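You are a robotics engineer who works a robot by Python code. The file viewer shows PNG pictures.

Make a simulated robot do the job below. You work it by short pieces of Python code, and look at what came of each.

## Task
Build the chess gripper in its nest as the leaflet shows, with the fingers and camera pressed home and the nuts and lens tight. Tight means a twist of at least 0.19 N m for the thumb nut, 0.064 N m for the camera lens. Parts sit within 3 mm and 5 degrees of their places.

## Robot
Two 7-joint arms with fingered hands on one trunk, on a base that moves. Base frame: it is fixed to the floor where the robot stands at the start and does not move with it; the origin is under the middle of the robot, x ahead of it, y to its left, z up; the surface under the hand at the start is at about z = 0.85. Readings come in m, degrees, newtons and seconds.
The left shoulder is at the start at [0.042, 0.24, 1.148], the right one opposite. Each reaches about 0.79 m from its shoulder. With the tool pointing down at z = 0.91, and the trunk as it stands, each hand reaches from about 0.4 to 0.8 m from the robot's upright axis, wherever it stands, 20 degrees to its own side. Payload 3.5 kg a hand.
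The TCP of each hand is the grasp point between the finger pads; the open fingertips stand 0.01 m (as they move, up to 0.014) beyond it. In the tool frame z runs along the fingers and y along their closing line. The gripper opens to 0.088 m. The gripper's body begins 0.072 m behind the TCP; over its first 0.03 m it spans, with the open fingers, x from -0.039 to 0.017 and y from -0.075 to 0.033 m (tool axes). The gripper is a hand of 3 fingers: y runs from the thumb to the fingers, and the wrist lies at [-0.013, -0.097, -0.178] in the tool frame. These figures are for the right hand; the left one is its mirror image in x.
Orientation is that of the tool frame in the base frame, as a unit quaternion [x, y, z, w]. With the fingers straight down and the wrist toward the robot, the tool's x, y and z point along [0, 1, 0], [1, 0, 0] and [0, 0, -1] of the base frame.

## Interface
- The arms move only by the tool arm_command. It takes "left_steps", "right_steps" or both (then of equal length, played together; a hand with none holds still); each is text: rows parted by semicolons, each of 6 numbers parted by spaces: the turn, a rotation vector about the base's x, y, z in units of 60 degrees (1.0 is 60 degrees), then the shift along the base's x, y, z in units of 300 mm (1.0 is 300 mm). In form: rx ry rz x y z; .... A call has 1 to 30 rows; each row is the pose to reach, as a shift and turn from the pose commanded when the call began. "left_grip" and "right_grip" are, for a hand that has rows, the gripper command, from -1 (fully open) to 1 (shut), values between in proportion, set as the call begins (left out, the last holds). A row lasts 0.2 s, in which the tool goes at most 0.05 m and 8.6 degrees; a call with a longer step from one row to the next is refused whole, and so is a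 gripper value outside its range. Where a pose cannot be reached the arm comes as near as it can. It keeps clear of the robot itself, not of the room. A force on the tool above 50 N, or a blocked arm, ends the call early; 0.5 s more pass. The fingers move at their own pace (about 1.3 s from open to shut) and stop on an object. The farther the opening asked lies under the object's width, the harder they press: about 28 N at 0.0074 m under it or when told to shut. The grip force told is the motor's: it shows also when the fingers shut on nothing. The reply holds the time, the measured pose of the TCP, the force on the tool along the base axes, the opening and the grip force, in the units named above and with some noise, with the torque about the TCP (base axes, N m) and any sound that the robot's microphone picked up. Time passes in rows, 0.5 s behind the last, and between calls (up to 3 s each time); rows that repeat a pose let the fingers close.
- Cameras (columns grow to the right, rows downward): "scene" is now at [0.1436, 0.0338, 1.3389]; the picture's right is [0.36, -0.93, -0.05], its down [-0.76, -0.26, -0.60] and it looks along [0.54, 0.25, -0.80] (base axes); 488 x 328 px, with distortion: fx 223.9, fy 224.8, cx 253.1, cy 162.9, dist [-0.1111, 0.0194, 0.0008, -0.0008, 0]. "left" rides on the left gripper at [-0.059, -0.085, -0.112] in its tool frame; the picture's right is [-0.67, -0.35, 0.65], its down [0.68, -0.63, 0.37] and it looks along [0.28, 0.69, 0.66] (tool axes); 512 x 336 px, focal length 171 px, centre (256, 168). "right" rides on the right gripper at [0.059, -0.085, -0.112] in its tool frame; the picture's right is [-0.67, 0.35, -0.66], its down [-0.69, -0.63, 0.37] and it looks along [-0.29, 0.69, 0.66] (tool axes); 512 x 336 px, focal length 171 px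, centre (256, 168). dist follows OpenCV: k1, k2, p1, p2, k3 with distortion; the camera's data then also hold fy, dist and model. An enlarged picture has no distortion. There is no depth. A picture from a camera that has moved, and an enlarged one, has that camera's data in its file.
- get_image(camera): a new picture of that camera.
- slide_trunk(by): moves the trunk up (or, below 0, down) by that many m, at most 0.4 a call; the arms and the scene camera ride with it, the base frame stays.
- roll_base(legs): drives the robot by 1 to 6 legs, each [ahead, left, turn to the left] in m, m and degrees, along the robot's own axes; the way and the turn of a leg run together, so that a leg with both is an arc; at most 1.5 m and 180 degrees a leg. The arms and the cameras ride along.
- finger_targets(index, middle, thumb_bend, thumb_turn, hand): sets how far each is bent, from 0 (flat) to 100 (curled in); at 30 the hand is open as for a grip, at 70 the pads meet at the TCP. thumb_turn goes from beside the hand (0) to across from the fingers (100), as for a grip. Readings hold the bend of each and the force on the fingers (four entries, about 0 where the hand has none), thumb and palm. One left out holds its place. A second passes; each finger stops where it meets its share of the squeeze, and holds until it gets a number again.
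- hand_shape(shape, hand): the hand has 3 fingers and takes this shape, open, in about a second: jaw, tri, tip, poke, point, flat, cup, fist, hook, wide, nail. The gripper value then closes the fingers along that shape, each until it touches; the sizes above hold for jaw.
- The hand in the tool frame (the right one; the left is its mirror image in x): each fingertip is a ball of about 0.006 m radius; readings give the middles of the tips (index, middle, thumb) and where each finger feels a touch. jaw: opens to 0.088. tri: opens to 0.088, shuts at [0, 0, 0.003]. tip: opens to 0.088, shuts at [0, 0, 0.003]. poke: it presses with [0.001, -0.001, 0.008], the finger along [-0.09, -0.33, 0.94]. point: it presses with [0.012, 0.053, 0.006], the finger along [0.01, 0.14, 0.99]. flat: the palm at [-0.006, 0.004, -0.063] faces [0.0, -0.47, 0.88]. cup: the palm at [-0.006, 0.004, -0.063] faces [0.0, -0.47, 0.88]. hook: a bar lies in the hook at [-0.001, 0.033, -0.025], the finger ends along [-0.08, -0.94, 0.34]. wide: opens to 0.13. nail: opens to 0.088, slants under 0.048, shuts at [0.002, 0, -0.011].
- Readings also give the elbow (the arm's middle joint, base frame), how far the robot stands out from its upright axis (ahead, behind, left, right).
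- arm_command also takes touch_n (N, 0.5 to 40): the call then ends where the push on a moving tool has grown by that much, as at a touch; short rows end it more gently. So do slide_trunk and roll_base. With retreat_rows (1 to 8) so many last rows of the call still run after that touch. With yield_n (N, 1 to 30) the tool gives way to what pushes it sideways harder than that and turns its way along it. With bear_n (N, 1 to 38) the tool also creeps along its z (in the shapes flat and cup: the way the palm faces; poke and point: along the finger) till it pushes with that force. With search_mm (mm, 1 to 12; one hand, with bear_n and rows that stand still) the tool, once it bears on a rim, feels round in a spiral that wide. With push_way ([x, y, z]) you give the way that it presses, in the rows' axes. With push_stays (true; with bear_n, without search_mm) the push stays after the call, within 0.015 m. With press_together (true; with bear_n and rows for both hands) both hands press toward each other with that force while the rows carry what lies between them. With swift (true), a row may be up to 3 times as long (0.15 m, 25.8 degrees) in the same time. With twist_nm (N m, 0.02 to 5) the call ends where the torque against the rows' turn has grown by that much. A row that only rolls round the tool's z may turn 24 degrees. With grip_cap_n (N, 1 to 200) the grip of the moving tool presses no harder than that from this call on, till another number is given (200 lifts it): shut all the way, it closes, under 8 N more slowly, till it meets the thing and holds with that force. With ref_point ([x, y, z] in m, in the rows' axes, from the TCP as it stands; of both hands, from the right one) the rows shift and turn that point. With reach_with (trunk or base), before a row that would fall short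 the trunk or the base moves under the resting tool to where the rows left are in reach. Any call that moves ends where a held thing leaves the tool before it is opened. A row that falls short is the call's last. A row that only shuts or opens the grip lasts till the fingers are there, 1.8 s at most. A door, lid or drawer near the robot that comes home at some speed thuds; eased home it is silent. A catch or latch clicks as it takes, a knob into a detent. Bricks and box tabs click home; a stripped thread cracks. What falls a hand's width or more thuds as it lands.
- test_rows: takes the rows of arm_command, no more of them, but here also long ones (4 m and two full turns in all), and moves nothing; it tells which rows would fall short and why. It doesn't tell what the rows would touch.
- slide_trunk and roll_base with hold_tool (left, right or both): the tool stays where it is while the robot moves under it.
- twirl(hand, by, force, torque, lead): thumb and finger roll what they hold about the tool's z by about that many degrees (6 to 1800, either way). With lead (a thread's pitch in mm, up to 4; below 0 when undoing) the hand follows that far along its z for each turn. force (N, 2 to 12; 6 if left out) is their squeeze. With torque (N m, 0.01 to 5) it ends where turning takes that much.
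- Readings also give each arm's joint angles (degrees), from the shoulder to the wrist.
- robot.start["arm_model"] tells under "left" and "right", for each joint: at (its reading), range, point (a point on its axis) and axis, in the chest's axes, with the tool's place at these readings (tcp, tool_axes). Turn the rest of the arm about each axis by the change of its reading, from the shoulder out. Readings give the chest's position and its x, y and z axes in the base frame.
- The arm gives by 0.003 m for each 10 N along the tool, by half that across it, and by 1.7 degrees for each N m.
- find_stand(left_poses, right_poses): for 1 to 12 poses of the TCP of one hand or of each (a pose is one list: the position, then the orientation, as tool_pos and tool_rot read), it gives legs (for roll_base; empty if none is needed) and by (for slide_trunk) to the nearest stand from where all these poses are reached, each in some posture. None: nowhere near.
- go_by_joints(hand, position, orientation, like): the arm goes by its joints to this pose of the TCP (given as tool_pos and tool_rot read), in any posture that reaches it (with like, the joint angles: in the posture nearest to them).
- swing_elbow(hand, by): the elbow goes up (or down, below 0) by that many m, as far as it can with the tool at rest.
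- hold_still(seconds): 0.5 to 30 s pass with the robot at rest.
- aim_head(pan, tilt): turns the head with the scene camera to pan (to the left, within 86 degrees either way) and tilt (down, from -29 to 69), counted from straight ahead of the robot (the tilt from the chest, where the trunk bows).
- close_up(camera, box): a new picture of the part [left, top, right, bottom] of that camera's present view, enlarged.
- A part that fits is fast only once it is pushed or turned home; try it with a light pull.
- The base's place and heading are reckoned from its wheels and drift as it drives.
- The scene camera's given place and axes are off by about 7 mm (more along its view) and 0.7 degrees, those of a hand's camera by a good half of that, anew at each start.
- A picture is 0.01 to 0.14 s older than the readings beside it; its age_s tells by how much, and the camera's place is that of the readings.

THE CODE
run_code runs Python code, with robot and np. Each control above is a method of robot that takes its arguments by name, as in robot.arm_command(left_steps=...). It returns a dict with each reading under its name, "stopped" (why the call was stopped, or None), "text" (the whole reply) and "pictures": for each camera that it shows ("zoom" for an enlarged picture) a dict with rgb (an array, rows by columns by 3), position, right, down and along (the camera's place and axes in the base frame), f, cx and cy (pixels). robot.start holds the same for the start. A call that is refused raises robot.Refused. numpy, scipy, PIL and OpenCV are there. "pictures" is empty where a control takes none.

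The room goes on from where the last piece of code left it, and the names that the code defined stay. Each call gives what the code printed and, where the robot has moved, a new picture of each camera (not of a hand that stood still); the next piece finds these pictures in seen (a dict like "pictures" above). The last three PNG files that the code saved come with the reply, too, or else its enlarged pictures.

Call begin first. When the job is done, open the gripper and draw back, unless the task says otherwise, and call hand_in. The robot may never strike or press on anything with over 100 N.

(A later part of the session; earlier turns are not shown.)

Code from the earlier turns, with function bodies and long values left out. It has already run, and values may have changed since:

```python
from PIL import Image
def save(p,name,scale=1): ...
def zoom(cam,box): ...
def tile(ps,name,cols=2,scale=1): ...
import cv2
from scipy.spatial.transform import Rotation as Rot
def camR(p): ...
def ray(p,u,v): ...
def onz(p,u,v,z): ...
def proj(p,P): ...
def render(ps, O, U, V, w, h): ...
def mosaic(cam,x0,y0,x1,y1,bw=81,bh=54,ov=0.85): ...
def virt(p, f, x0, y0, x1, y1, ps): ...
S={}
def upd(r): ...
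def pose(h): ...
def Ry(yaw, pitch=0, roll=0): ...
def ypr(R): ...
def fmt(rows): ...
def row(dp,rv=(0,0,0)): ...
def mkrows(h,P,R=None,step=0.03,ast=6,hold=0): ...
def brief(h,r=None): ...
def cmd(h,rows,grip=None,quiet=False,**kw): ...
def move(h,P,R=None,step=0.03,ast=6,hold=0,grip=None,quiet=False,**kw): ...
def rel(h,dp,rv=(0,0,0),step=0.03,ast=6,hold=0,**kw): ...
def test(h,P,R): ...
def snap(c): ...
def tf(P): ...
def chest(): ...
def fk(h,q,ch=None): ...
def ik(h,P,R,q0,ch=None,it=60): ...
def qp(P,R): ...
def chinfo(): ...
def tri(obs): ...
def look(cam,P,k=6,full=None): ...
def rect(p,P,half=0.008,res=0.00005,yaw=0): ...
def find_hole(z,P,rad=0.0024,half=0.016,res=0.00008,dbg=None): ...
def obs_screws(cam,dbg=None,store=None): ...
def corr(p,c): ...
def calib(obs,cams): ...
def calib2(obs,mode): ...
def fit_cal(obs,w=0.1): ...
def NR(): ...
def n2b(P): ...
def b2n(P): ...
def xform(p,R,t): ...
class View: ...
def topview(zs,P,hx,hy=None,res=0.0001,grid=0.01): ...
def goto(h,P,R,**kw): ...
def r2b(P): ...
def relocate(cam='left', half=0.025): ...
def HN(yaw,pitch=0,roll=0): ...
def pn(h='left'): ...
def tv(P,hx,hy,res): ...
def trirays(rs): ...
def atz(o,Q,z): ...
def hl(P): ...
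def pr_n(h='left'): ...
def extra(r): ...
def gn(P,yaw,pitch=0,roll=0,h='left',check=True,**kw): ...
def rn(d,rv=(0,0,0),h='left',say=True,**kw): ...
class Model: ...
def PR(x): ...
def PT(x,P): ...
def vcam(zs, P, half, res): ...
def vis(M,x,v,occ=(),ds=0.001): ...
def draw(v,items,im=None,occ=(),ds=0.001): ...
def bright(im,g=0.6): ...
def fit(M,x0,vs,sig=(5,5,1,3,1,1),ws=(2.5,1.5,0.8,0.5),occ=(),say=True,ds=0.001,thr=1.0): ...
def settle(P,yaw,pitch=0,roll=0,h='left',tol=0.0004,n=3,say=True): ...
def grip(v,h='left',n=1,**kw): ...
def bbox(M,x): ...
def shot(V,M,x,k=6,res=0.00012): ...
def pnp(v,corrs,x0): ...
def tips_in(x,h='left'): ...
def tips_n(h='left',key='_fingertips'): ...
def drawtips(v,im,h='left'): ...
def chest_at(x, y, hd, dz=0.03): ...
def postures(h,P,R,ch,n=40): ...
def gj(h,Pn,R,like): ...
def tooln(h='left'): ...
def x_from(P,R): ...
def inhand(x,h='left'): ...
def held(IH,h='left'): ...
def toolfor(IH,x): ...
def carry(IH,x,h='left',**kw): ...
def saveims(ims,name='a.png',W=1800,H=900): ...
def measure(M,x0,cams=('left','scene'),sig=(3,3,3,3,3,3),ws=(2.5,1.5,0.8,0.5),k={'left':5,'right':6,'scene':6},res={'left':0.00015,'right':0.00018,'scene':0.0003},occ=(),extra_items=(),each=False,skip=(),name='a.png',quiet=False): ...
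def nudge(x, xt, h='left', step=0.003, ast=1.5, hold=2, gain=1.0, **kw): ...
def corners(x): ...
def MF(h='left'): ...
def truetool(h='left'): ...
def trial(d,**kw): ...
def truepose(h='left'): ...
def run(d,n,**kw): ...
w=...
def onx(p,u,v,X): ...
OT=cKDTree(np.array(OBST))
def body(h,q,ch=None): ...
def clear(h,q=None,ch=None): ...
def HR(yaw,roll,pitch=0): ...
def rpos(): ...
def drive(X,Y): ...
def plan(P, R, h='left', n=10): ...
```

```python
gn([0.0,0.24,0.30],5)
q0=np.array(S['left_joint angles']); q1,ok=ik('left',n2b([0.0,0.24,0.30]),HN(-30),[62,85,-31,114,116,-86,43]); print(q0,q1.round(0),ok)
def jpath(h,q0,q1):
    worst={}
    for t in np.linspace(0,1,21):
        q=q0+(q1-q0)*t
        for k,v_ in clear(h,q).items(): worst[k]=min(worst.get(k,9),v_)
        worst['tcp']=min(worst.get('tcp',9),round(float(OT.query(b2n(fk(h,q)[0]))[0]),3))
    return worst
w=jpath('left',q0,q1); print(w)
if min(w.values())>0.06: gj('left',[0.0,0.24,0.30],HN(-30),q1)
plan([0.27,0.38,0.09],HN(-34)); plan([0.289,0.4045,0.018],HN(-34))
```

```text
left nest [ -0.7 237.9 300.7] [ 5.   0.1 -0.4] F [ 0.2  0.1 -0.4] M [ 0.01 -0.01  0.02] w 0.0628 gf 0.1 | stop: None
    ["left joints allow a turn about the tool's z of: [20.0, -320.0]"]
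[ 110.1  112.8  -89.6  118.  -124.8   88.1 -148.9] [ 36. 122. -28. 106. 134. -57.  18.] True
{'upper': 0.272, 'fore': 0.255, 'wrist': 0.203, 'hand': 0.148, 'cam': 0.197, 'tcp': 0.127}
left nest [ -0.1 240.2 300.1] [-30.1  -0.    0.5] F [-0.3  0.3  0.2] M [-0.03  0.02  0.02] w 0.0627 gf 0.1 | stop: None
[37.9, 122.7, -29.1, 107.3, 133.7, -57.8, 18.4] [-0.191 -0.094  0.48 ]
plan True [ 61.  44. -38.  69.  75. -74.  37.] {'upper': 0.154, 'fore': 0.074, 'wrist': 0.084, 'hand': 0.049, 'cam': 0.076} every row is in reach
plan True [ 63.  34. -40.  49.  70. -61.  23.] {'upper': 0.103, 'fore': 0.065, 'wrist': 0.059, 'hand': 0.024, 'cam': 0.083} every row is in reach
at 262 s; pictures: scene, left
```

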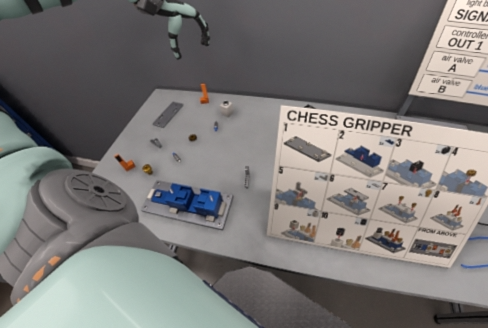

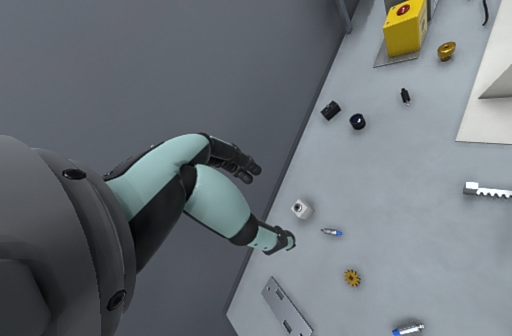

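```python
def sgo(P,R,h='left',margin=0.03,**kw):
    P=np.asarray(P,float); q=np.array(S[h+'_joint angles']); p0,r0=pose(h); rv=(R*r0.inv()).as_rotvec(); worst={}
    for t in np.linspace(0,1,9)[1:]:
        q,ok=ik(h,p0+(n2b(P)-p0)*t,Rot.from_rotvec(rv*t)*r0,q)
        for k,v_ in clear(h,q).items(): worst[k]=min(worst.get(k,9),v_)
    if min(v_ for k,v_ in worst.items() if k!='hand')<margin or worst['hand']<0.005: raise RuntimeError('too close '+str(worst))
    r=goto(h,n2b(P),R,quiet=True,**kw); pr_n(h); print('   q',S[h+'_joint angles'],clear(h)); return r
SM=Model().box((-22,22),(-12,12),(0,32)).box((-4,4),(-4,4),(32,41))
xs=np.array([0.289,0.4045,0,-34,0,0])
sgo([0.14,0.31,0.17],HN(-60),grip=-0.1)
sgo([0.22,0.37,0.09],HN(-75),hold=2)
Va=View('left',fix=False); va=shot(Va,SM,xs,6,0.0001)
sgo([0.27,0.38,0.085],HN(-25),hold=2)
Vb=View('left',fix=False); vb=shot(Vb,SM,xs,6,0.0001)
x1=fit(SM,xs,[va,vb],sig=(4,4,1,4,.3,.3),ws=(4,2.5,1.5,0.8))
saveims([draw(v,[(SM,x1,(255,255,0))],bright(v['rgb'],0.45)) for v in(va,vb)])
```

```text
left nest [137.7 310.8 170.2] [-60.1   0.2  -0.6] F [-0.   0.4 -0.4] M [-0.01 -0.02  0.  ] w 0.0476 gf 0.1 | stop: None
   q [49.9, 73.4, -29.6, 90.0, 114.5, -78.2, 5.6] {'upper': 0.237, 'fore': 0.146, 'wrist': 0.133, 'hand': 0.128, 'cam': 0.13}
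left nest [221.5 368.6  90.2] [-74.8  -0.5   0. ] F [-0.5 -0.2  0. ] M [ 0.07  0.02 -0.01] w 0.0477 gf 0.0 | stop: None
   q [61.7, 48.4, -34.6, 57.2, 111.5, -82.3, -20.9] {'upper': 0.171, 'fore': 0.065, 'wrist': 0.062, 'hand': 0.074, 'cam': 0.134}
left nest [270.3 381.3  85.2] [-25.1   0.6   0.3] F [1.  0.6 0.4] M [-0.01  0.01 -0.03] w 0.0477 gf 0.1 | stop: None
   q [63.7, 46.9, -46.3, 72.7, 70.8, -73.5, 53.1] {'upper': 0.158, 'fore': 0.064, 'wrist': 0.093, 'hand': 0.05, 'cam': 0.124}
fit [288.33 401.51  -3.42] [-34.21   0.01  -0.08] n [212, 291] mad 0.148 sd [0.12 0.15 0.2  0.28 0.25 0.22]
at 269 s; pictures: scene, left, a.png
```

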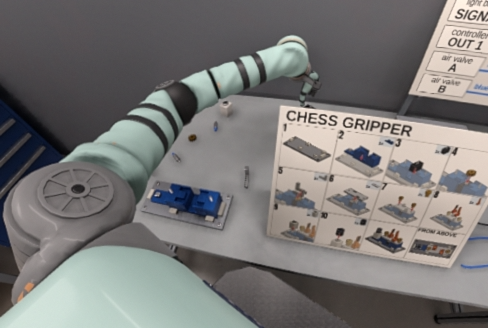

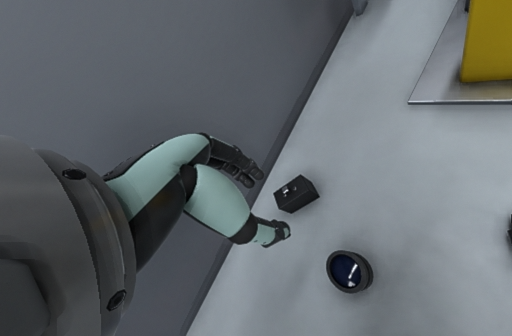

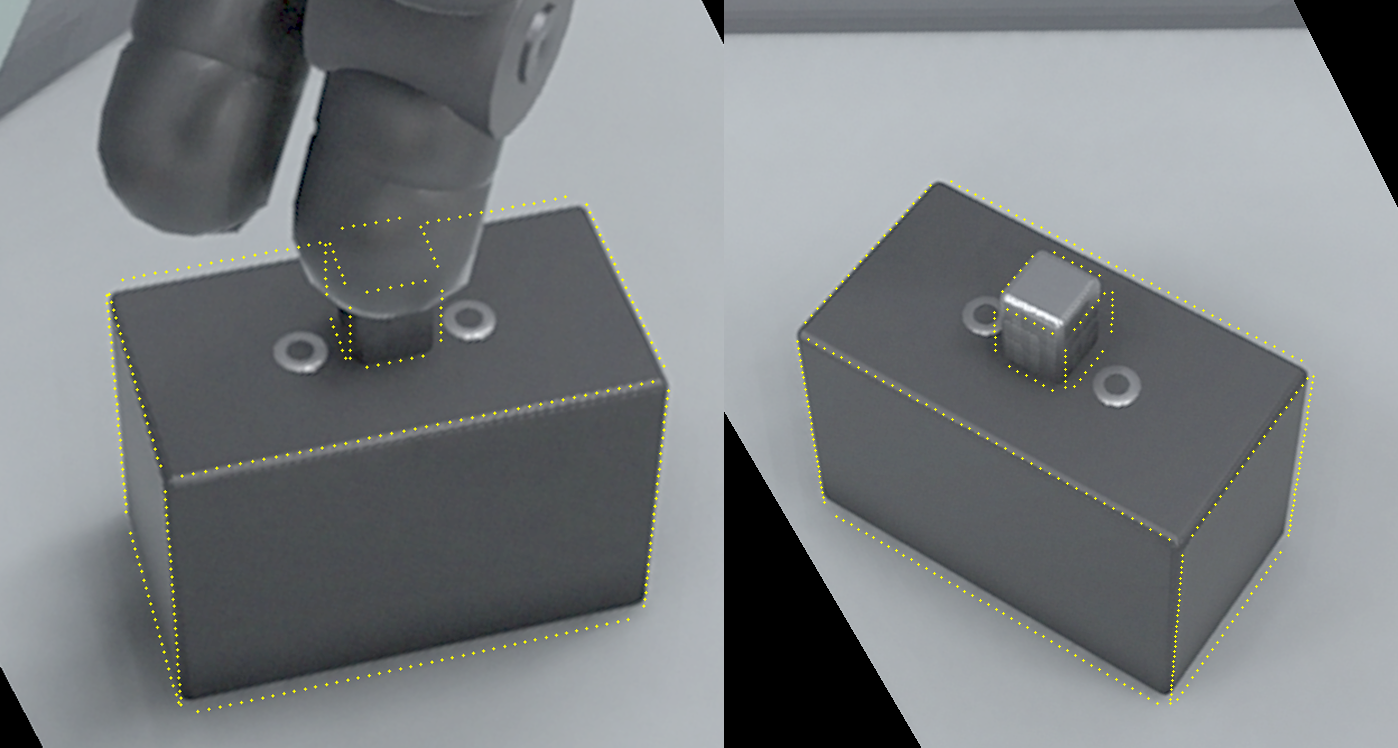

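```python
def fitdims(mk,d0,x0,vs,sig=(3,3,1,3,.3,.3),dsig=2.0,ws=(2.0,1.2,0.7,0.5),occ=(),thr=1.0):
    # joint fit of pose and dimensions (mm)
    d0=np.array(d0,float); d=d0.copy(); x0=np.array(x0,float); x=x0.copy(); sg=np.maximum(np.array(sig,float)*np.array([1e-3]*3+[1]*3),1e-7); nd=len(d); ds_=np.ones(nd)*dsig
    fit(mk(*d),x,vs,sig,ws=(1,),say=False)
    for w in ws:
        M=mk(*d); data=[]
        segs=np.array([np.r_[p,q] for p,q in M.segs]); dS=[(np.array([np.r_[p,q] for p,q in mk(*(d+np.eye(nd)[i]*0.01)).segs])-segs)/0.01 for i in range(nd)]
        cyl=np.array(M.cyl); dC=[(np.array(mk(*(d+np.eye(nd)[i]*0.01)).cyl)-cyl)/0.01 for i in range(nd)]
        for v in vs:
            P,T=vis(M,x,v,occ); a=segs[:,:3]; b=segs[:,3:]; L2=((b-a)**2).sum(1)
            t=np.clip(((P[:,None]-a)*(b-a)).sum(2)/L2,0,1); dist=np.linalg.norm(P[:,None]-a-t[...,None]*(b-a),axis=2); j=dist.argmin(1); tt=t[np.arange(len(P)),j][:,None]
            DP=np.stack([s_[j,:3]*(1-tt)+s_[j,3:]*tt for s_ in dS],2)
            for i in np.where(dist.min(1)>1e-6)[0]:
                e=[abs(np.hypot(P[i,0]-c_[0],P[i,1]-c_[1])-c_[4])+(0 if c_[2]<=P[i,2]<=c_[3] else 1) for c_ in cyl]; m=int(np.argmin(e)); u_=(P[i,:2]-cyl[m,:2])/cyl[m,4]
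                DP[i]=np.array([np.r_[c_[m,:2]+u_*c_[m,4],0] for c_ in dC]).T
            u=proj(v,PT(x,P)); t=proj(v,PT(x,P+T*1e-4))-u; t/=np.linalg.norm(t,axis=1)[:,None]+1e-12; n=np.c_[-t[:,1],t[:,0]]
            wp=w*1e-3/v['res']; ss=np.arange(-wp,wp+.01,0.25); U=(u[:,None]+n[:,None]*ss[None,:,None]).astype(np.float32)
            gx=cv2.remap(v['g'][0],U[...,0],U[...,1],cv2.INTER_LINEAR); gy=cv2.remap(v['g'][1],U[...,0],U[...,1],cv2.INTER_LINEAR)
            gn_=np.linalg.norm(gx*n[:,0,None,None]+gy*n[:,1,None,None],axis=2); gt=np.linalg.norm(gx*t[:,0,None,None]+gy*t[:,1,None,None],axis=2)
            sc=(gn_-1.5*gt)*(cv2.remap(v['ok'].astype(np.float32),U[...,0],U[...,1],cv2.INTER_NEAREST))*(1-0.4*(ss/wp)**2)
            k=sc.argmax(1); m=(sc.max(1)>thr)&(k>0)&(k<len(ss)-1)
            data.append((v,P[m],DP[m],n[m],(u+n*ss[k][:,None])[m],np.sqrt(np.clip(sc.max(1)[m]/6,0.2,1))))
        dc=d.copy()
        def res(y):
            xx=x0+y[:6]*sg; dd=d0+y[6:]*ds_-dc
            return np.concatenate([((proj(v,PT(xx,P+DP@dd))-e)*n).sum(1)*v['res']*1e3*wt/0.3 for v,P,DP,n,e,wt in data if len(P)])
        y=np.r_[(x-x0)/sg,(d-d0)/ds_]; N_=len(y)
        for it in range(8):
            r=res(y); W=0.15/(1+(r*0.3/(w*0.25))**2); J=np.stack([(res(y+np.eye(N_)[i]*1e-3)-r)/1e-3 for i in range(N_)],1)
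            Hs=J.T@(J*W[:,None])+np.eye(N_); y=y-np.linalg.solve(Hs,J.T@(W*r)+y)
        x=x0+y[:6]*sg; d=d0+y[6:]*ds_
    print('fitdims',(x[:3]*1e3).round(2),x[3:].round(2),'dims',d.round(2),'sd',(np.sqrt(np.diag(np.linalg.inv(Hs)))[6:]*ds_).round(2),'mad',(np.median(np.abs(r))*0.3).round(3))
    return x,d
def mkservo(L,W,H,s,hs): return Model().box((-L/2,L/2),(-W/2,W/2),(0,H)).box((-s/2,s/2),(-s/2,s/2),(H,H+hs))
x1,dsv=fitdims(mkservo,[44,23,30,7,9],[0.2885,0.402,-0.001,-34.2,0,0],[va,vb]); SM=mkservo(*dsv)
xs=fit(SM,x1,[vb],sig=(2,2,1,2,.3,.3))
G=PT(xs,np.array([0.002,0,0.021])); yg=xs[3]
sgo(G+[0,0,0.04],HN(yg),grip=0.0,hold=1); print(tips_in(xs))
```

```text
fitdims [288.12 401.34  -1.46] [-34.15   0.    -0.03] dims [43.95 23.27 29.92  6.69 10.  ] sd [0.13 0.19 0.31 0.3  0.48] mad 0.101
fit [288.09 401.59  -1.64] [-34.03   0.16  -0.02] n [304] mad 0.086 sd [0.11 0.34 0.49 0.33 0.25 0.24]
left nest [289.  400.4  59.9] [-34.1  -0.2  -0.1] F [ 0.1 -0.2  0. ] M [-0.03 -0.01  0.  ] w 0.0449 gf 0.1 | stop: None
   q [66.0, 40.2, -45.9, 57.5, 75.4, -65.2, 31.5] {'upper': 0.122, 'fore': 0.064, 'wrist': 0.066, 'hand': 0.031, 'cam': 0.132}
[[6.5, 28.0, 58.6], [-8.2, 27.4, 58.4], [1.4, -28.9, 60.3]]
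at 270 s; pictures: scene, left
```

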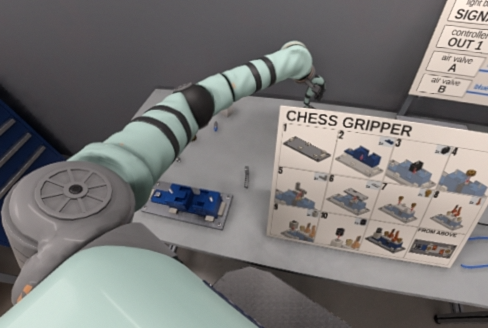

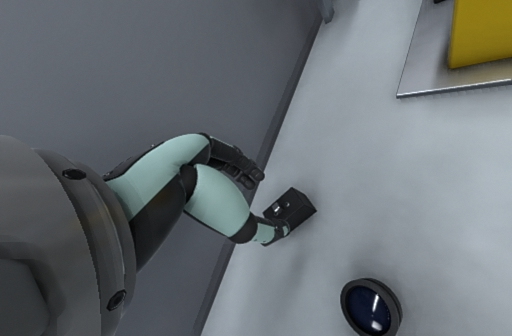

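```python
r=rn([0,0,-0.04],step=0.005,touch_n=4); print(tips_in(xs))
if not r['stopped']:
    grip(1,n=3,grip_cap_n=14); print(tips_in(xs))
    IH=inhand(xs)
    rn([0,0,0.05],step=0.008,hold=3); print(MF())
    x0=held(IH); V=View('left',fix=False); v=shot(V,SM,x0,6,0.0001); x2=fit(SM,x0,[v],sig=(2,2,2,3,3,3)); print(x0); IH=inhand(x2)
    saveims([drawtips(v,draw(v,[(SM,x2,(255,255,0))],bright(v['rgb'],0.45)))])
```

```text
left nest [289.9 400.2  20. ] [-34.1  -0.2  -0.1] F [-0.3 -0.3 -0.8] M [-0.01 -0.01  0.01] w 0.0449 gf 0.0 | stop: None
    ["left joints allow a turn about the tool's z of: [30.0, -70.0]"]
[[7.4, 28.2, 18.7], [-7.3, 27.6, 18.5], [2.3, -28.7, 20.4]]
left nest [289.9 400.1  19.8] [-34.1  -0.2  -0.1] F [-0.1  0.4 -0.3] M [ 0.03 -0.01 -0.04] w 0.0177 gf 14.0 | stop: None
    ["left joints allow a turn about the tool's z of: [30.0, -70.0]"]
   bend [63.0, 63.0, 60.0, 100.0] ff [9.7, 3.3, 0.1, 0.0, 13.1, 0.0] tips [[-4.8, 13.0, 4.1], [9.8, 14.2, 3.0], [0.6, -17.7, 2.3]]
[[7.1, 12.8, 17.3], [-7.5, 14.0, 18.3], [1.7, -17.9, 19.3]]
left nest [290.6 400.6  70. ] [-33.9  -0.2  -0.1] F [-0.6 -0.1 -0.6] M [-0.01  0.01 -0.02] w 0.0174 gf 14.1 | stop: None
    ["left joints allow a turn about the tool's z of: [40.0, -80.0]"]
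[-0.   0.1 -0.9]
fit [286.81 400.17  48.83] [-35.75   0.19   0.48] n [202] mad 0.076 sd [0.21 0.55 0.79 0.43 0.54 0.41]
[  0.28880811   0.40205224   0.04856178 -33.86652385   0.15605367  -0.02090373]
at 276 s; pictures: scene, left, a.png
```

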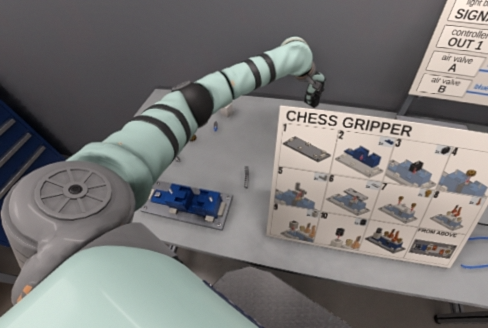

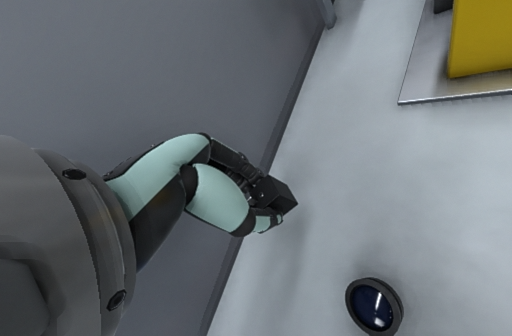

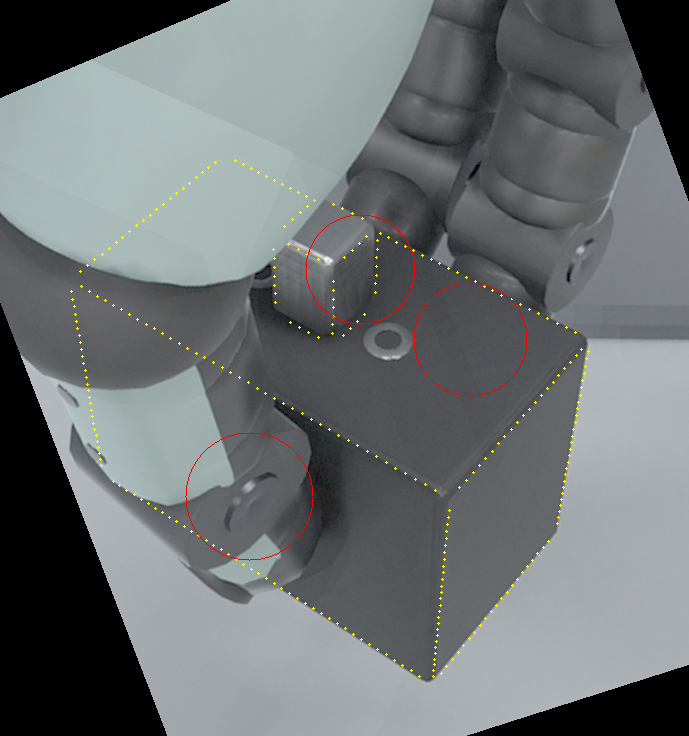

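```python
def setdown(h='left',maxd=0.03,tn=2.0):
    r=rn([0,0,-maxd],h=h,step=0.002,touch_n=tn); return r
sgo([0.17,0.33,0.09],HN(-55),step=0.02)
sgo([0.055,0.135,0.08],HN(-80),step=0.02)
sgo([0.055,0.135,0.032],HN(-80),step=0.015)
r=setdown(maxd=0.02); print(held(IH))
if r['stopped']:
    grip(0.0,n=2); xs=held(IH); xs[2]=0
    rn([0,0,0.07],step=0.015)
    V=View('left'); v=shot(V,SM,xs,6,0.0001); xs=fit(SM,xs,[v],sig=(3,3,.5,3,.3,.3))
    saveims([draw(v,[(SM,xs,(255,255,0))],bright(v['rgb'],0.45))])
```

```text
left nest [167.7 328.3  88.5] [-54.9   0.2   0. ] F [ 0.6 -0.9 -1.1] M [-0.01  0.01 -0.03] w 0.0173 gf 13.7 | stop: None
   q [47.7, 64.1, -34.5, 85.7, 98.7, -68.6, 7.8] {'upper': 0.194, 'fore': 0.137, 'wrist': 0.121, 'hand': 0.108, 'cam': 0.116}
left nest [ 56.  135.8  79.5] [-80.1   0.1  -0.1] F [ 0.2 -0.5 -1.4] M [ 0.01 -0.02  0.03] w 0.0173 gf 14.2 | stop: None
   q [-10.2, 96.0, -1.3, 118.6, 128.1, -49.6, -34.5] {'upper': 0.27, 'fore': 0.204, 'wrist': 0.155, 'hand': 0.114, 'cam': 0.18}
left nest [ 56.7 134.1  34.4] [-80.1  -0.1  -0.2] F [ 0.7 -0.5 -0.2] M [ 0.02 -0.04 -0.04] w 0.0173 gf 14.1 | stop: None
   q [-4.4, 90.1, -11.2, 117.0, 120.5, -48.1, -34.8] {'upper': 0.256, 'fore': 0.156, 'wrist': 0.106, 'hand': 0.066, 'cam': 0.132}
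left nest [ 56.8 135.1  19.9] [-80.1  -0.1  -0.2] F [-0.6 -1.3 -0.9] M [ 0.01 -0.02 -0.02] w 0.0174 gf 14.2 | stop: stopped in row 9 (left hand): the force on the tool changed by as much as was asked; the commanded pose now lies on the row's line, as far along as the tool got
    ["left joints allow a turn about the tool's z of: [230.0, -20.0]", "stopped in row 9 (left hand): the force on the tool changed by as much as was asked; the commanded pose now lies on the row's line, as far along as the tool got"]
[  0.05392388   0.13752424  -0.00128043 -81.94101461   0.39784393   0.00707811]
left nest [ 56.3 135.1  19.8] [-80.1  -0.1  -0.2] F [-0.1 -0.3 -0.6] M [-0.    0.02  0.  ] w 0.0438 gf 0.0 | stop: None
    ["left joints allow a turn about the tool's z of: [230.0, -20.0]"]
   bend [50.0, 50.0, 50.0, 100.0] ff [0.0, 0.1, 0.0, 0.0, 0.0, 0.0] tips [[-5.3, 28.0, 2.7], [9.4, 27.8, 2.9], [-0.4, -28.8, 3.1]]
left nest [ 56.5 134.7  90.9] [-80.1  -0.1  -0.2] F [ 0.4 -0.5  0.4] M [-0.04  0.01 -0.01] w 0.0438 gf 0.2 | stop: None
    ["left joints allow a turn about the tool's z of: [230.0, -20.0]"]
left screws [(1, [-0.4, -0.6])] corr [0.3 0.6 0.1] [-0.   -0.02 -0.  ] res px 0.02
fit [ 53.18 137.11  -0.2 ] [-80.44   0.5   -0.05] n [269] mad 0.087 sd [0.19 0.19 0.42 0.33 0.25 0.24]
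at 288 s; pictures: scene, left, a.png
```

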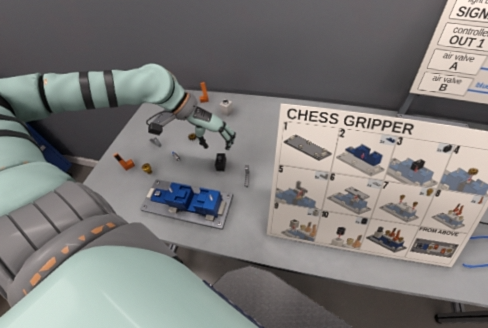

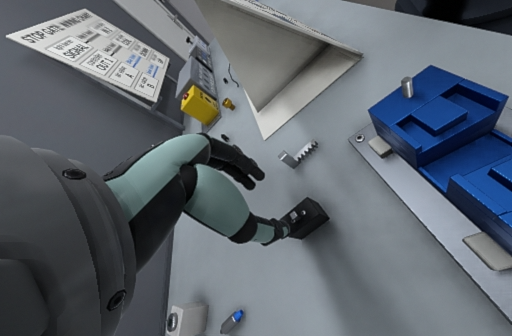

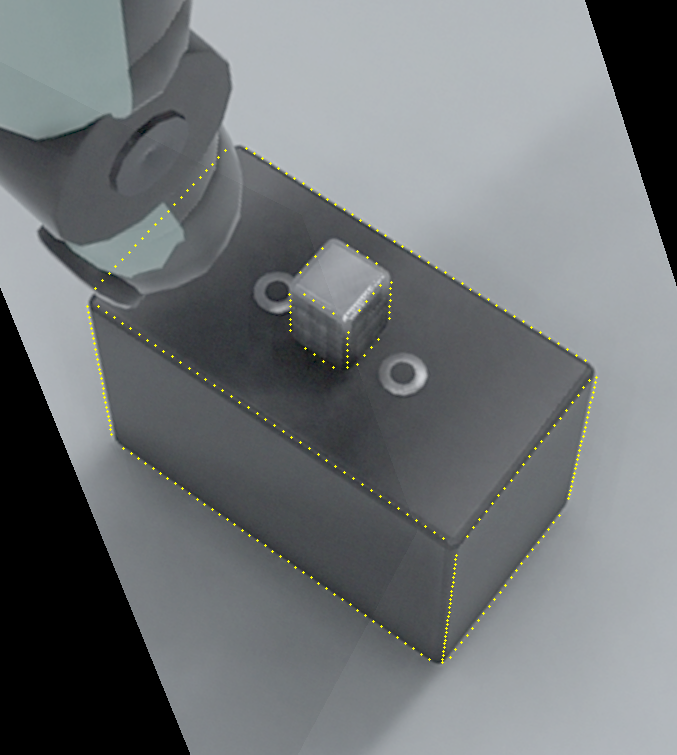

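```python
def mklens(r,H,ri): return Model().cylinder(0,0,0,H,r,rings=(0,1)).circle(0,0,H,ri)
LM=mklens(14,32,11); xl=np.array([0.252,0.319,0,0,0,0])
sgo([0.14,0.27,0.11],HN(-65),step=0.025)
sgo([0.21,0.32,0.085],HN(-75),hold=2)
Va=View('left',fix=False); va=shot(Va,LM,xl,6,0.0001)
sgo([0.245,0.315,0.085],HN(-45),hold=2)
Vb=View('left',fix=False); vb=shot(Vb,LM,xl,6,0.0001)
x1=fit(LM,xl,[va,vb],sig=(4,4,1,.01,.01,.01),ws=(4,2.5,1.5,0.8))
x1,dl=fitdims(mklens,[14,32,11],x1,[va,vb],sig=(3,3,1,.01,.01,.01)); LM=mklens(*dl)
saveims([draw(v,[(LM,x1,(255,255,0))],bright(v['rgb'],0.45)) for v in(va,vb)])
```

```text
left nest [140.7 270.4 108.8] [-65.2  -0.6   0.1] F [-1.2 -0.6 -0.3] M [-0.04  0.05  0.01] w 0.0438 gf 0.0 | stop: None
   q [41.5, 76.1, -32.2, 99.0, 110.8, -67.6, 0.1] {'upper': 0.224, 'fore': 0.146, 'wrist': 0.136, 'hand': 0.142, 'cam': 0.121}
left nest [210.3 317.   85.8] [-75.    0.2   0.2] F [ 0.2 -0.3  0.2] M [ 0.01  0.05 -0.01] w 0.0438 gf 0.0 | stop: None
   q [53.9, 58.5, -37.2, 78.2, 112.1, -75.5, -12.9] {'upper': 0.188, 'fore': 0.114, 'wrist': 0.111, 'hand': 0.119, 'cam': 0.118}
left nest [244.1 317.5  85.2] [-44.9   0.2   0. ] F [ 0.3 -0.3 -0.5] M [0.04 0.01 0.  ] w 0.0438 gf 0.0 | stop: None
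   q [55.9, 59.0, -44.4, 90.6, 83.2, -68.5, 35.3] {'upper': 0.193, 'fore': 0.073, 'wrist': 0.084, 'hand': 0.116, 'cam': 0.07}
fit [252.13 317.13   0.3 ] [ 0.  0. -0.] n [159, 141] mad 0.245 sd [0.17 0.21 0.36 0.01 0.01 0.01]
fitdims [252.17 317.32   0.81] [-0.  0. -0.] dims [14.92 29.54 11.98] sd [0.07 0.72 0.08] mad 0.07
at 293 s; pictures: scene, left, a.png
```

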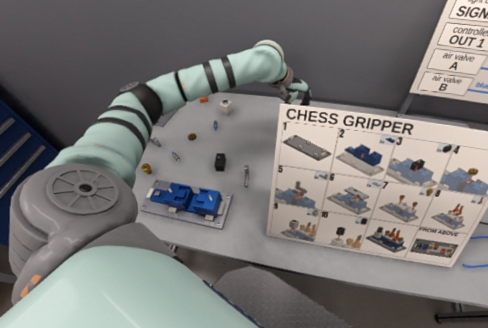

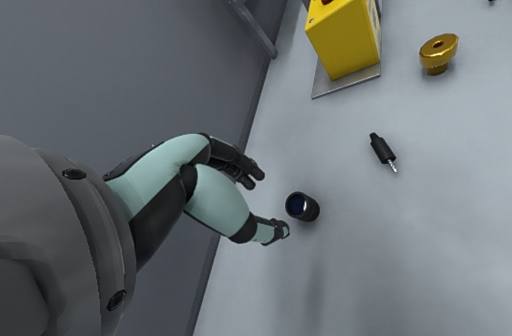

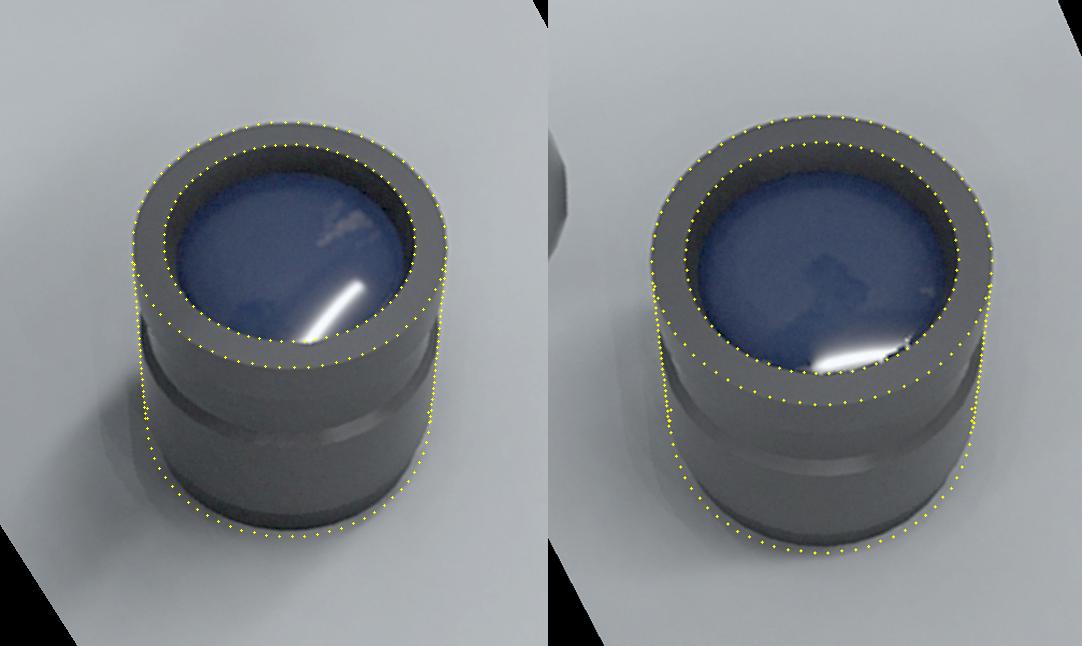

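```python
LM=mklens(15,30,12); xl=fit(LM,[0.2522,0.3173,0,0,0,0],[vb],sig=(2,2,1,.01,.01,.01))
def pick(x,Pl,yaw,R=None,op=0.0,cap=12,up=0.04,lift=0.05,tn=4):
    # Pl: grip point in the part's frame
    R=R or HN(yaw); G=PT(np.asarray(x,float),np.asarray(Pl,float))
    sgo(G+[0,0,up],R,grip=op,hold=3)
    r=move('left',n2b(G),R,step=0.005,touch_n=tn,quiet=True); pr_n(); print(tips_in(x))
    if r['stopped']: raise RuntimeError('touched on the way down')
    grip(1,n=3,grip_cap_n=cap); print(tips_in(x)); IH=inhand(x)
    if lift: rn([0,0,lift],step=0.008,hold=3); print(MF())
    return IH
IH=pick(xl,[0.001,-0.001,0.021],-50,op=-0.15,cap=10)
x0=held(IH); V=View('left',fix=False); v=shot(V,LM,x0,6,0.0001); x2=fit(LM,x0,[v],sig=(2,2,1,.01,3,3)); print(x0); IH=inhand(x2)
saveims([drawtips(v,draw(v,[(LM,x2,(255,255,0))],bright(v['rgb'],0.45)))])
```

```text
fit [252.19 317.48   0.15] [-0.  0. -0.] n [216] mad 0.048 sd [0.13 0.38 0.6  0.01 0.01 0.01]
left nest [252.  315.9  60.6] [-49.8  -0.   -0.3] F [-0.1 -1.4  0.7] M [-0.01 -0.05 -0.01] w 0.0498 gf 0.0 | stop: None
   q [54.8, 56.1, -44.8, 86.9, 84.3, -65.4, 26.6] {'upper': 0.18, 'fore': 0.077, 'wrist': 0.091, 'hand': 0.094, 'cam': 0.083}
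left nest [254.8 317.5  20.2] [-49.8  -0.    0.2] F [ 0.5  0.7 -0.2] M [-0.07 -0.01  0.  ] w 0.0498 gf 0.0 | stop: None
[[29.4, 16.0, 16.0], [20.8, 27.1, 17.5], [-20.8, -20.6, 17.5]]
left nest [254.7 317.2  20.1] [-49.8   0.1   0.2] F [-0.1 -0.4  0.8] M [-0.02 -0.01  0.  ] w 0.0212 gf 7.0 | stop: None
    ["left joints allow a turn about the tool's z of: [70.0, -140.0]"]
   bend [61.0, 59.0, 60.0, 100.0] ff [3.2, 3.3, 0.0, 0.0, 6.2, 0.0] tips [[-5.2, 15.5, 2.5], [10.0, 16.5, 4.7], [0.7, -18.3, 3.1]]
[[17.7, 5.8, 17.5], [8.6, 18.0, 15.3], [-11.9, -11.5, 16.8]]
left nest [253.6 315.7  69.6] [-49.8  -0.    0.2] F [ 0.4 -0.1  0.1] M [0.03 0.03 0.04] w 0.0235 gf 6.9 | stop: None
    ["left joints allow a turn about the tool's z of: [80.0, -100.0]"]
[ 0.1  0.2 -0.1]
fit [251.14 318.07  49.96] [ 0.   -0.   -1.26] n [98] mad 0.133 sd [0.49 0.96 0.84 0.01 2.01 1.03]
[ 0.25102693  0.31594289  0.04964897  0.00022873 -0.13160632  0.09447185]
at 300 s; pictures: scene, left, a.png
```

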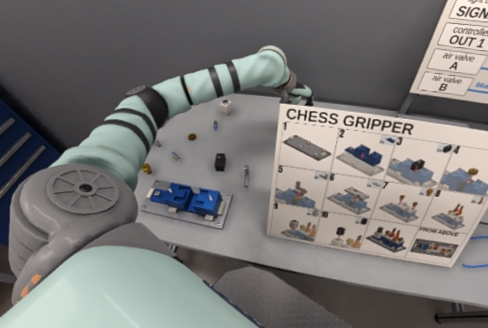

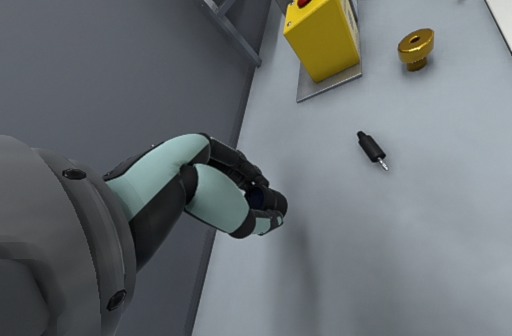

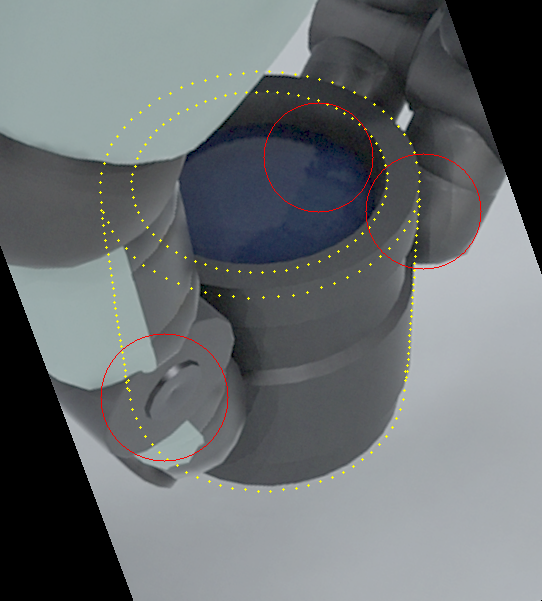

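```python
def stage(IH,M,X,Y,R,op=-0.15,up=0.07,fitsig=(3,3,.5,3,.01,.01),img=True):
    x=held(IH); p,Rt=tooln(); off=(NR().inv()*R).apply(IH[0])
    P=np.array([X,Y,0])-off
    sgo(np.r_[P[:2],max(p[2],P[2]+0.05)],R,step=0.02); sgo(P+[0,0,0.010],R,step=0.012)
    r=rn([0,0,-0.018],step=0.002,touch_n=2,say=False); x=held(IH); print('stop',bool(r['stopped']),x.round(4))
    if not r['stopped']: raise RuntimeError('no touch')
    grip(op,n=2); x[2]=0; x[4:]=0
    rn([0,0,up],step=0.012)
    V=View('left',quiet=True); v=shot(V,M,x,6,0.0001); x=fit(M,x,[v],sig=fitsig)
    if img: saveims([draw(v,[(M,x,(255,255,0))],bright(v['rgb'],0.5))],'b.png',H=500)
    return x
sgo([0.16,0.28,0.075],HN(-55),step=0.02)
xl=stage(IH,LM,0.115,0.235,HN(-55),fitsig=(3,3,.5,.01,.01,.01))
sgo([0.12,0.26,0.2],HN(-55))
Vs=View('scene'); Z=Vs.cover([[x,y,z] for x in(-0.3,0.22) for y in(0.04,0.45) for z in(0,0.04)],k=5)
Image.fromarray(topview(Z,[-0.05,0.22,0.0],0.29,0.24,0.0004,0.05)).save('a.png')
```

```text
left nest [160.3 279.   76.7] [-55.   -0.2  -0.1] F [ 1.   0.6 -0.4] M [0. 0. 0.] w 0.0229 gf 9.2 | stop: None
   q [42.8, 72.8, -37.9, 99.6, 96.3, -61.1, 14.3] {'upper': 0.209, 'fore': 0.119, 'wrist': 0.124, 'hand': 0.109, 'cam': 0.096}
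left nest [116.3 233.7  75. ] [-55.1  -0.    0. ] F [-0.4  0.1 -1.9] M [ 0.03 -0.01  0.  ] w 0.0229 gf 10.0 | stop: None
   q [30.8, 84.3, -33.3, 110.7, 96.8, -52.3, 13.0] {'upper': 0.24, 'fore': 0.141, 'wrist': 0.137, 'hand': 0.107, 'cam': 0.123}
left nest [116.7 233.4  30. ] [-55.1  -0.1  -0.1] F [ 0.8  0.3 -1.2] M [ 0.02  0.01 -0.03] w 0.0228 gf 9.6 | stop: None
   q [28.4, 79.4, -35.5, 107.7, 90.9, -49.1, 11.1] {'upper': 0.213, 'fore': 0.147, 'wrist': 0.103, 'hand': 0.063, 'cam': 0.129}
stop True [ 0.1146  0.2365 -0.0005 -5.3859 -0.2271 -1.3728]
left nest [116.6 233.9  18.8] [-55.1  -0.1  -0.1] F [ 0.3  0.4 -0.6] M [0. 0. 0.] w 0.0499 gf 0.1 | stop: None
    ["left joints allow a turn about the tool's z of: [240.0, -100.0]"]
   bend [48.0, 47.0, 47.0, 100.0] ff [0.0, 0.1, 0.0, 0.1, 0.1, 0.0] tips [[-5.2, 31.0, 3.1], [10.0, 30.7, 3.4], [0.3, -32.4, 2.8]]
left nest [118.6 233.1  89.4] [-55.1  -0.1   0.1] F [ 0.4 -0.5  0.8] M [ 0.04 -0.01  0.  ] w 0.0499 gf 0.0 | stop: None
    ["left joints allow a turn about the tool's z of: [100.0, -100.0]"]
left NO SCREWS
fit [114.08 235.87  -0.02] [-5.39  0.   -0.  ] n [216] mad 0.058 sd [0.12 0.26 0.42 0.01 0.01 0.01]
left nest [118.9 260.9 200.6] [-55.1   0.3  -0.2] F [-0.5 -0.  -0.7] M [ 0.02 -0.01 -0.01] w 0.0499 gf 0.0 | stop: None
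   q [46.7, 88.7, -30.5, 105.4, 116.6, -69.6, 14.8] {'upper': 0.269, 'fore': 0.179, 'wrist': 0.146, 'hand': 0.132, 'cam': 0.131}
scene screws [(0, [0.4, -0.2]), (1, [-0.3, 0.0]), (2, [-0.3, 0.1]), (3, [0.1, 0.2])] corr [ 1.1 -0.9  0.5] [ 0.07 -0.04  0.02] res px 0.23
at 310 s; pictures: scene, left, b.png, a.png
```

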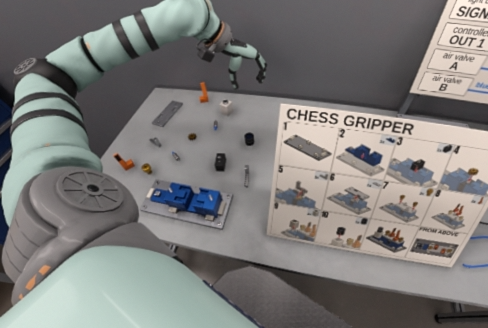

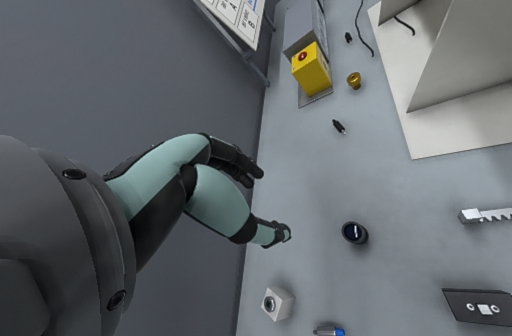

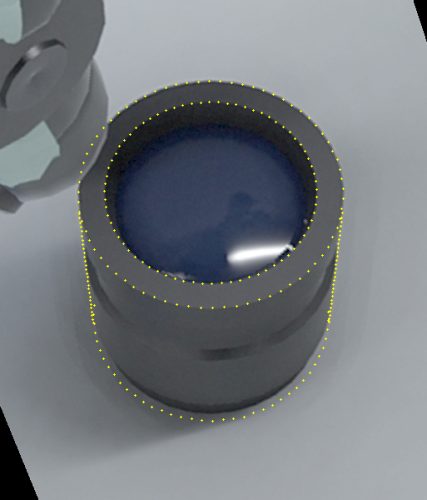

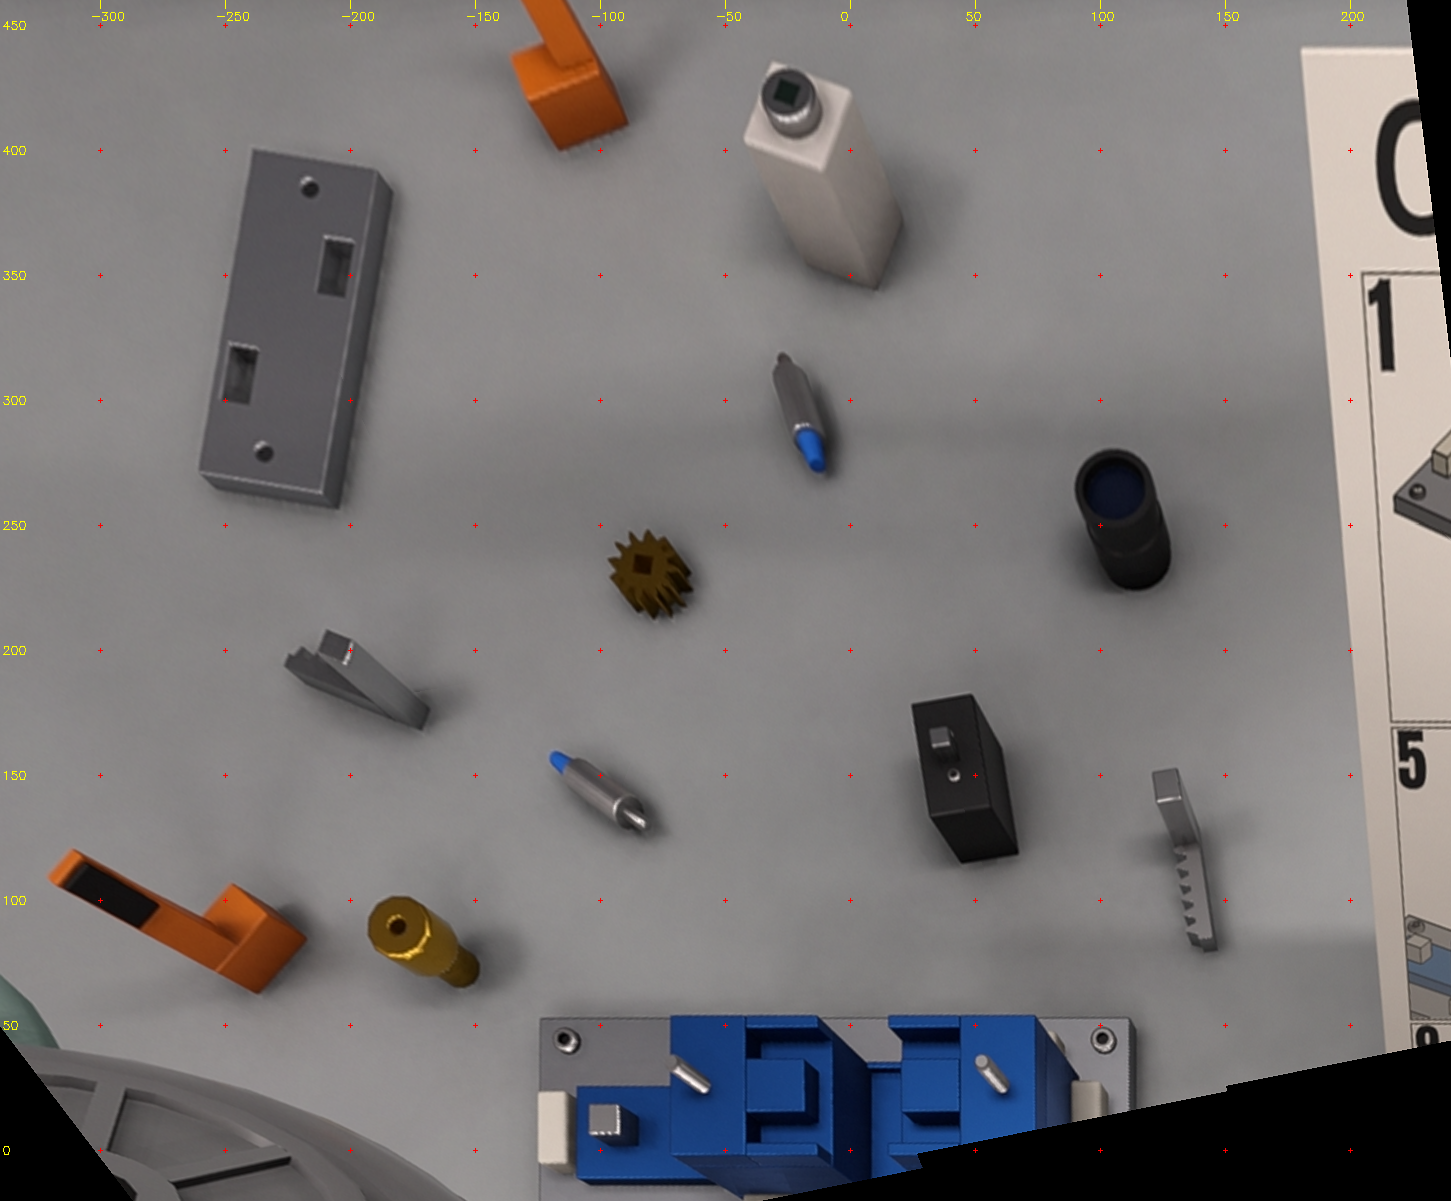

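```python
Vs=View('scene'); z2=Vs.look(onx(Vs.full,279,104,0.225)); z3=Vs.look(onz(Vs.full,268,235,0))
r=upd(robot.hand_shape(shape='tip',hand='left')); print(S['left_fingertips'],S['left_bend'])
grip(0.0,n=2)
Vs2=View('scene',fix=False); z4=Vs2.look(pn()[0]+[0,0,0.03],k=4); Vl=View('left',fix=False); z5=Vl.look(pn()[0]+[0,0,0.01],k=2.5)
tile([z2,z3,dict(rgb=bright(z4['rgb'])),dict(rgb=bright(z5['rgb']))],'a.png',2,1.5)
```

```text
scene screws [(0, [0.4, -0.2]), (1, [-0.3, 0.1]), (2, [-0.3, 0.1]), (3, [0.1, 0.2])] corr [ 1.2 -0.9  0.4] [ 0.07 -0.05  0.02] res px 0.27
[[-0.0008, 0.0489, 0.0019], [0.0079, -0.0026, -0.0377], [0.0001, -0.0499, 0.0012]] [31.0, 92.0, 30.0, 97.0]
left nest [118.9 260.8 200.3] [-55.1   0.3  -0.2] F [-0.9 -0.1 -0.8] M [0.01 0.01 0.01] w 0.0431 gf 0.1 | stop: None
    ["left joints allow a turn about the tool's z of: [70.0, -100.0]"]
   bend [50.0, 93.0, 50.0, 100.0] ff [0.0, 0.1, 0.0, 0.1, 0.0, 0.1] tips [[0.2, 26.4, 3.0], [8.5, -2.8, -38.3], [0.4, -28.8, 1.4]]
at 313 s; pictures: scene, left, a.png
```

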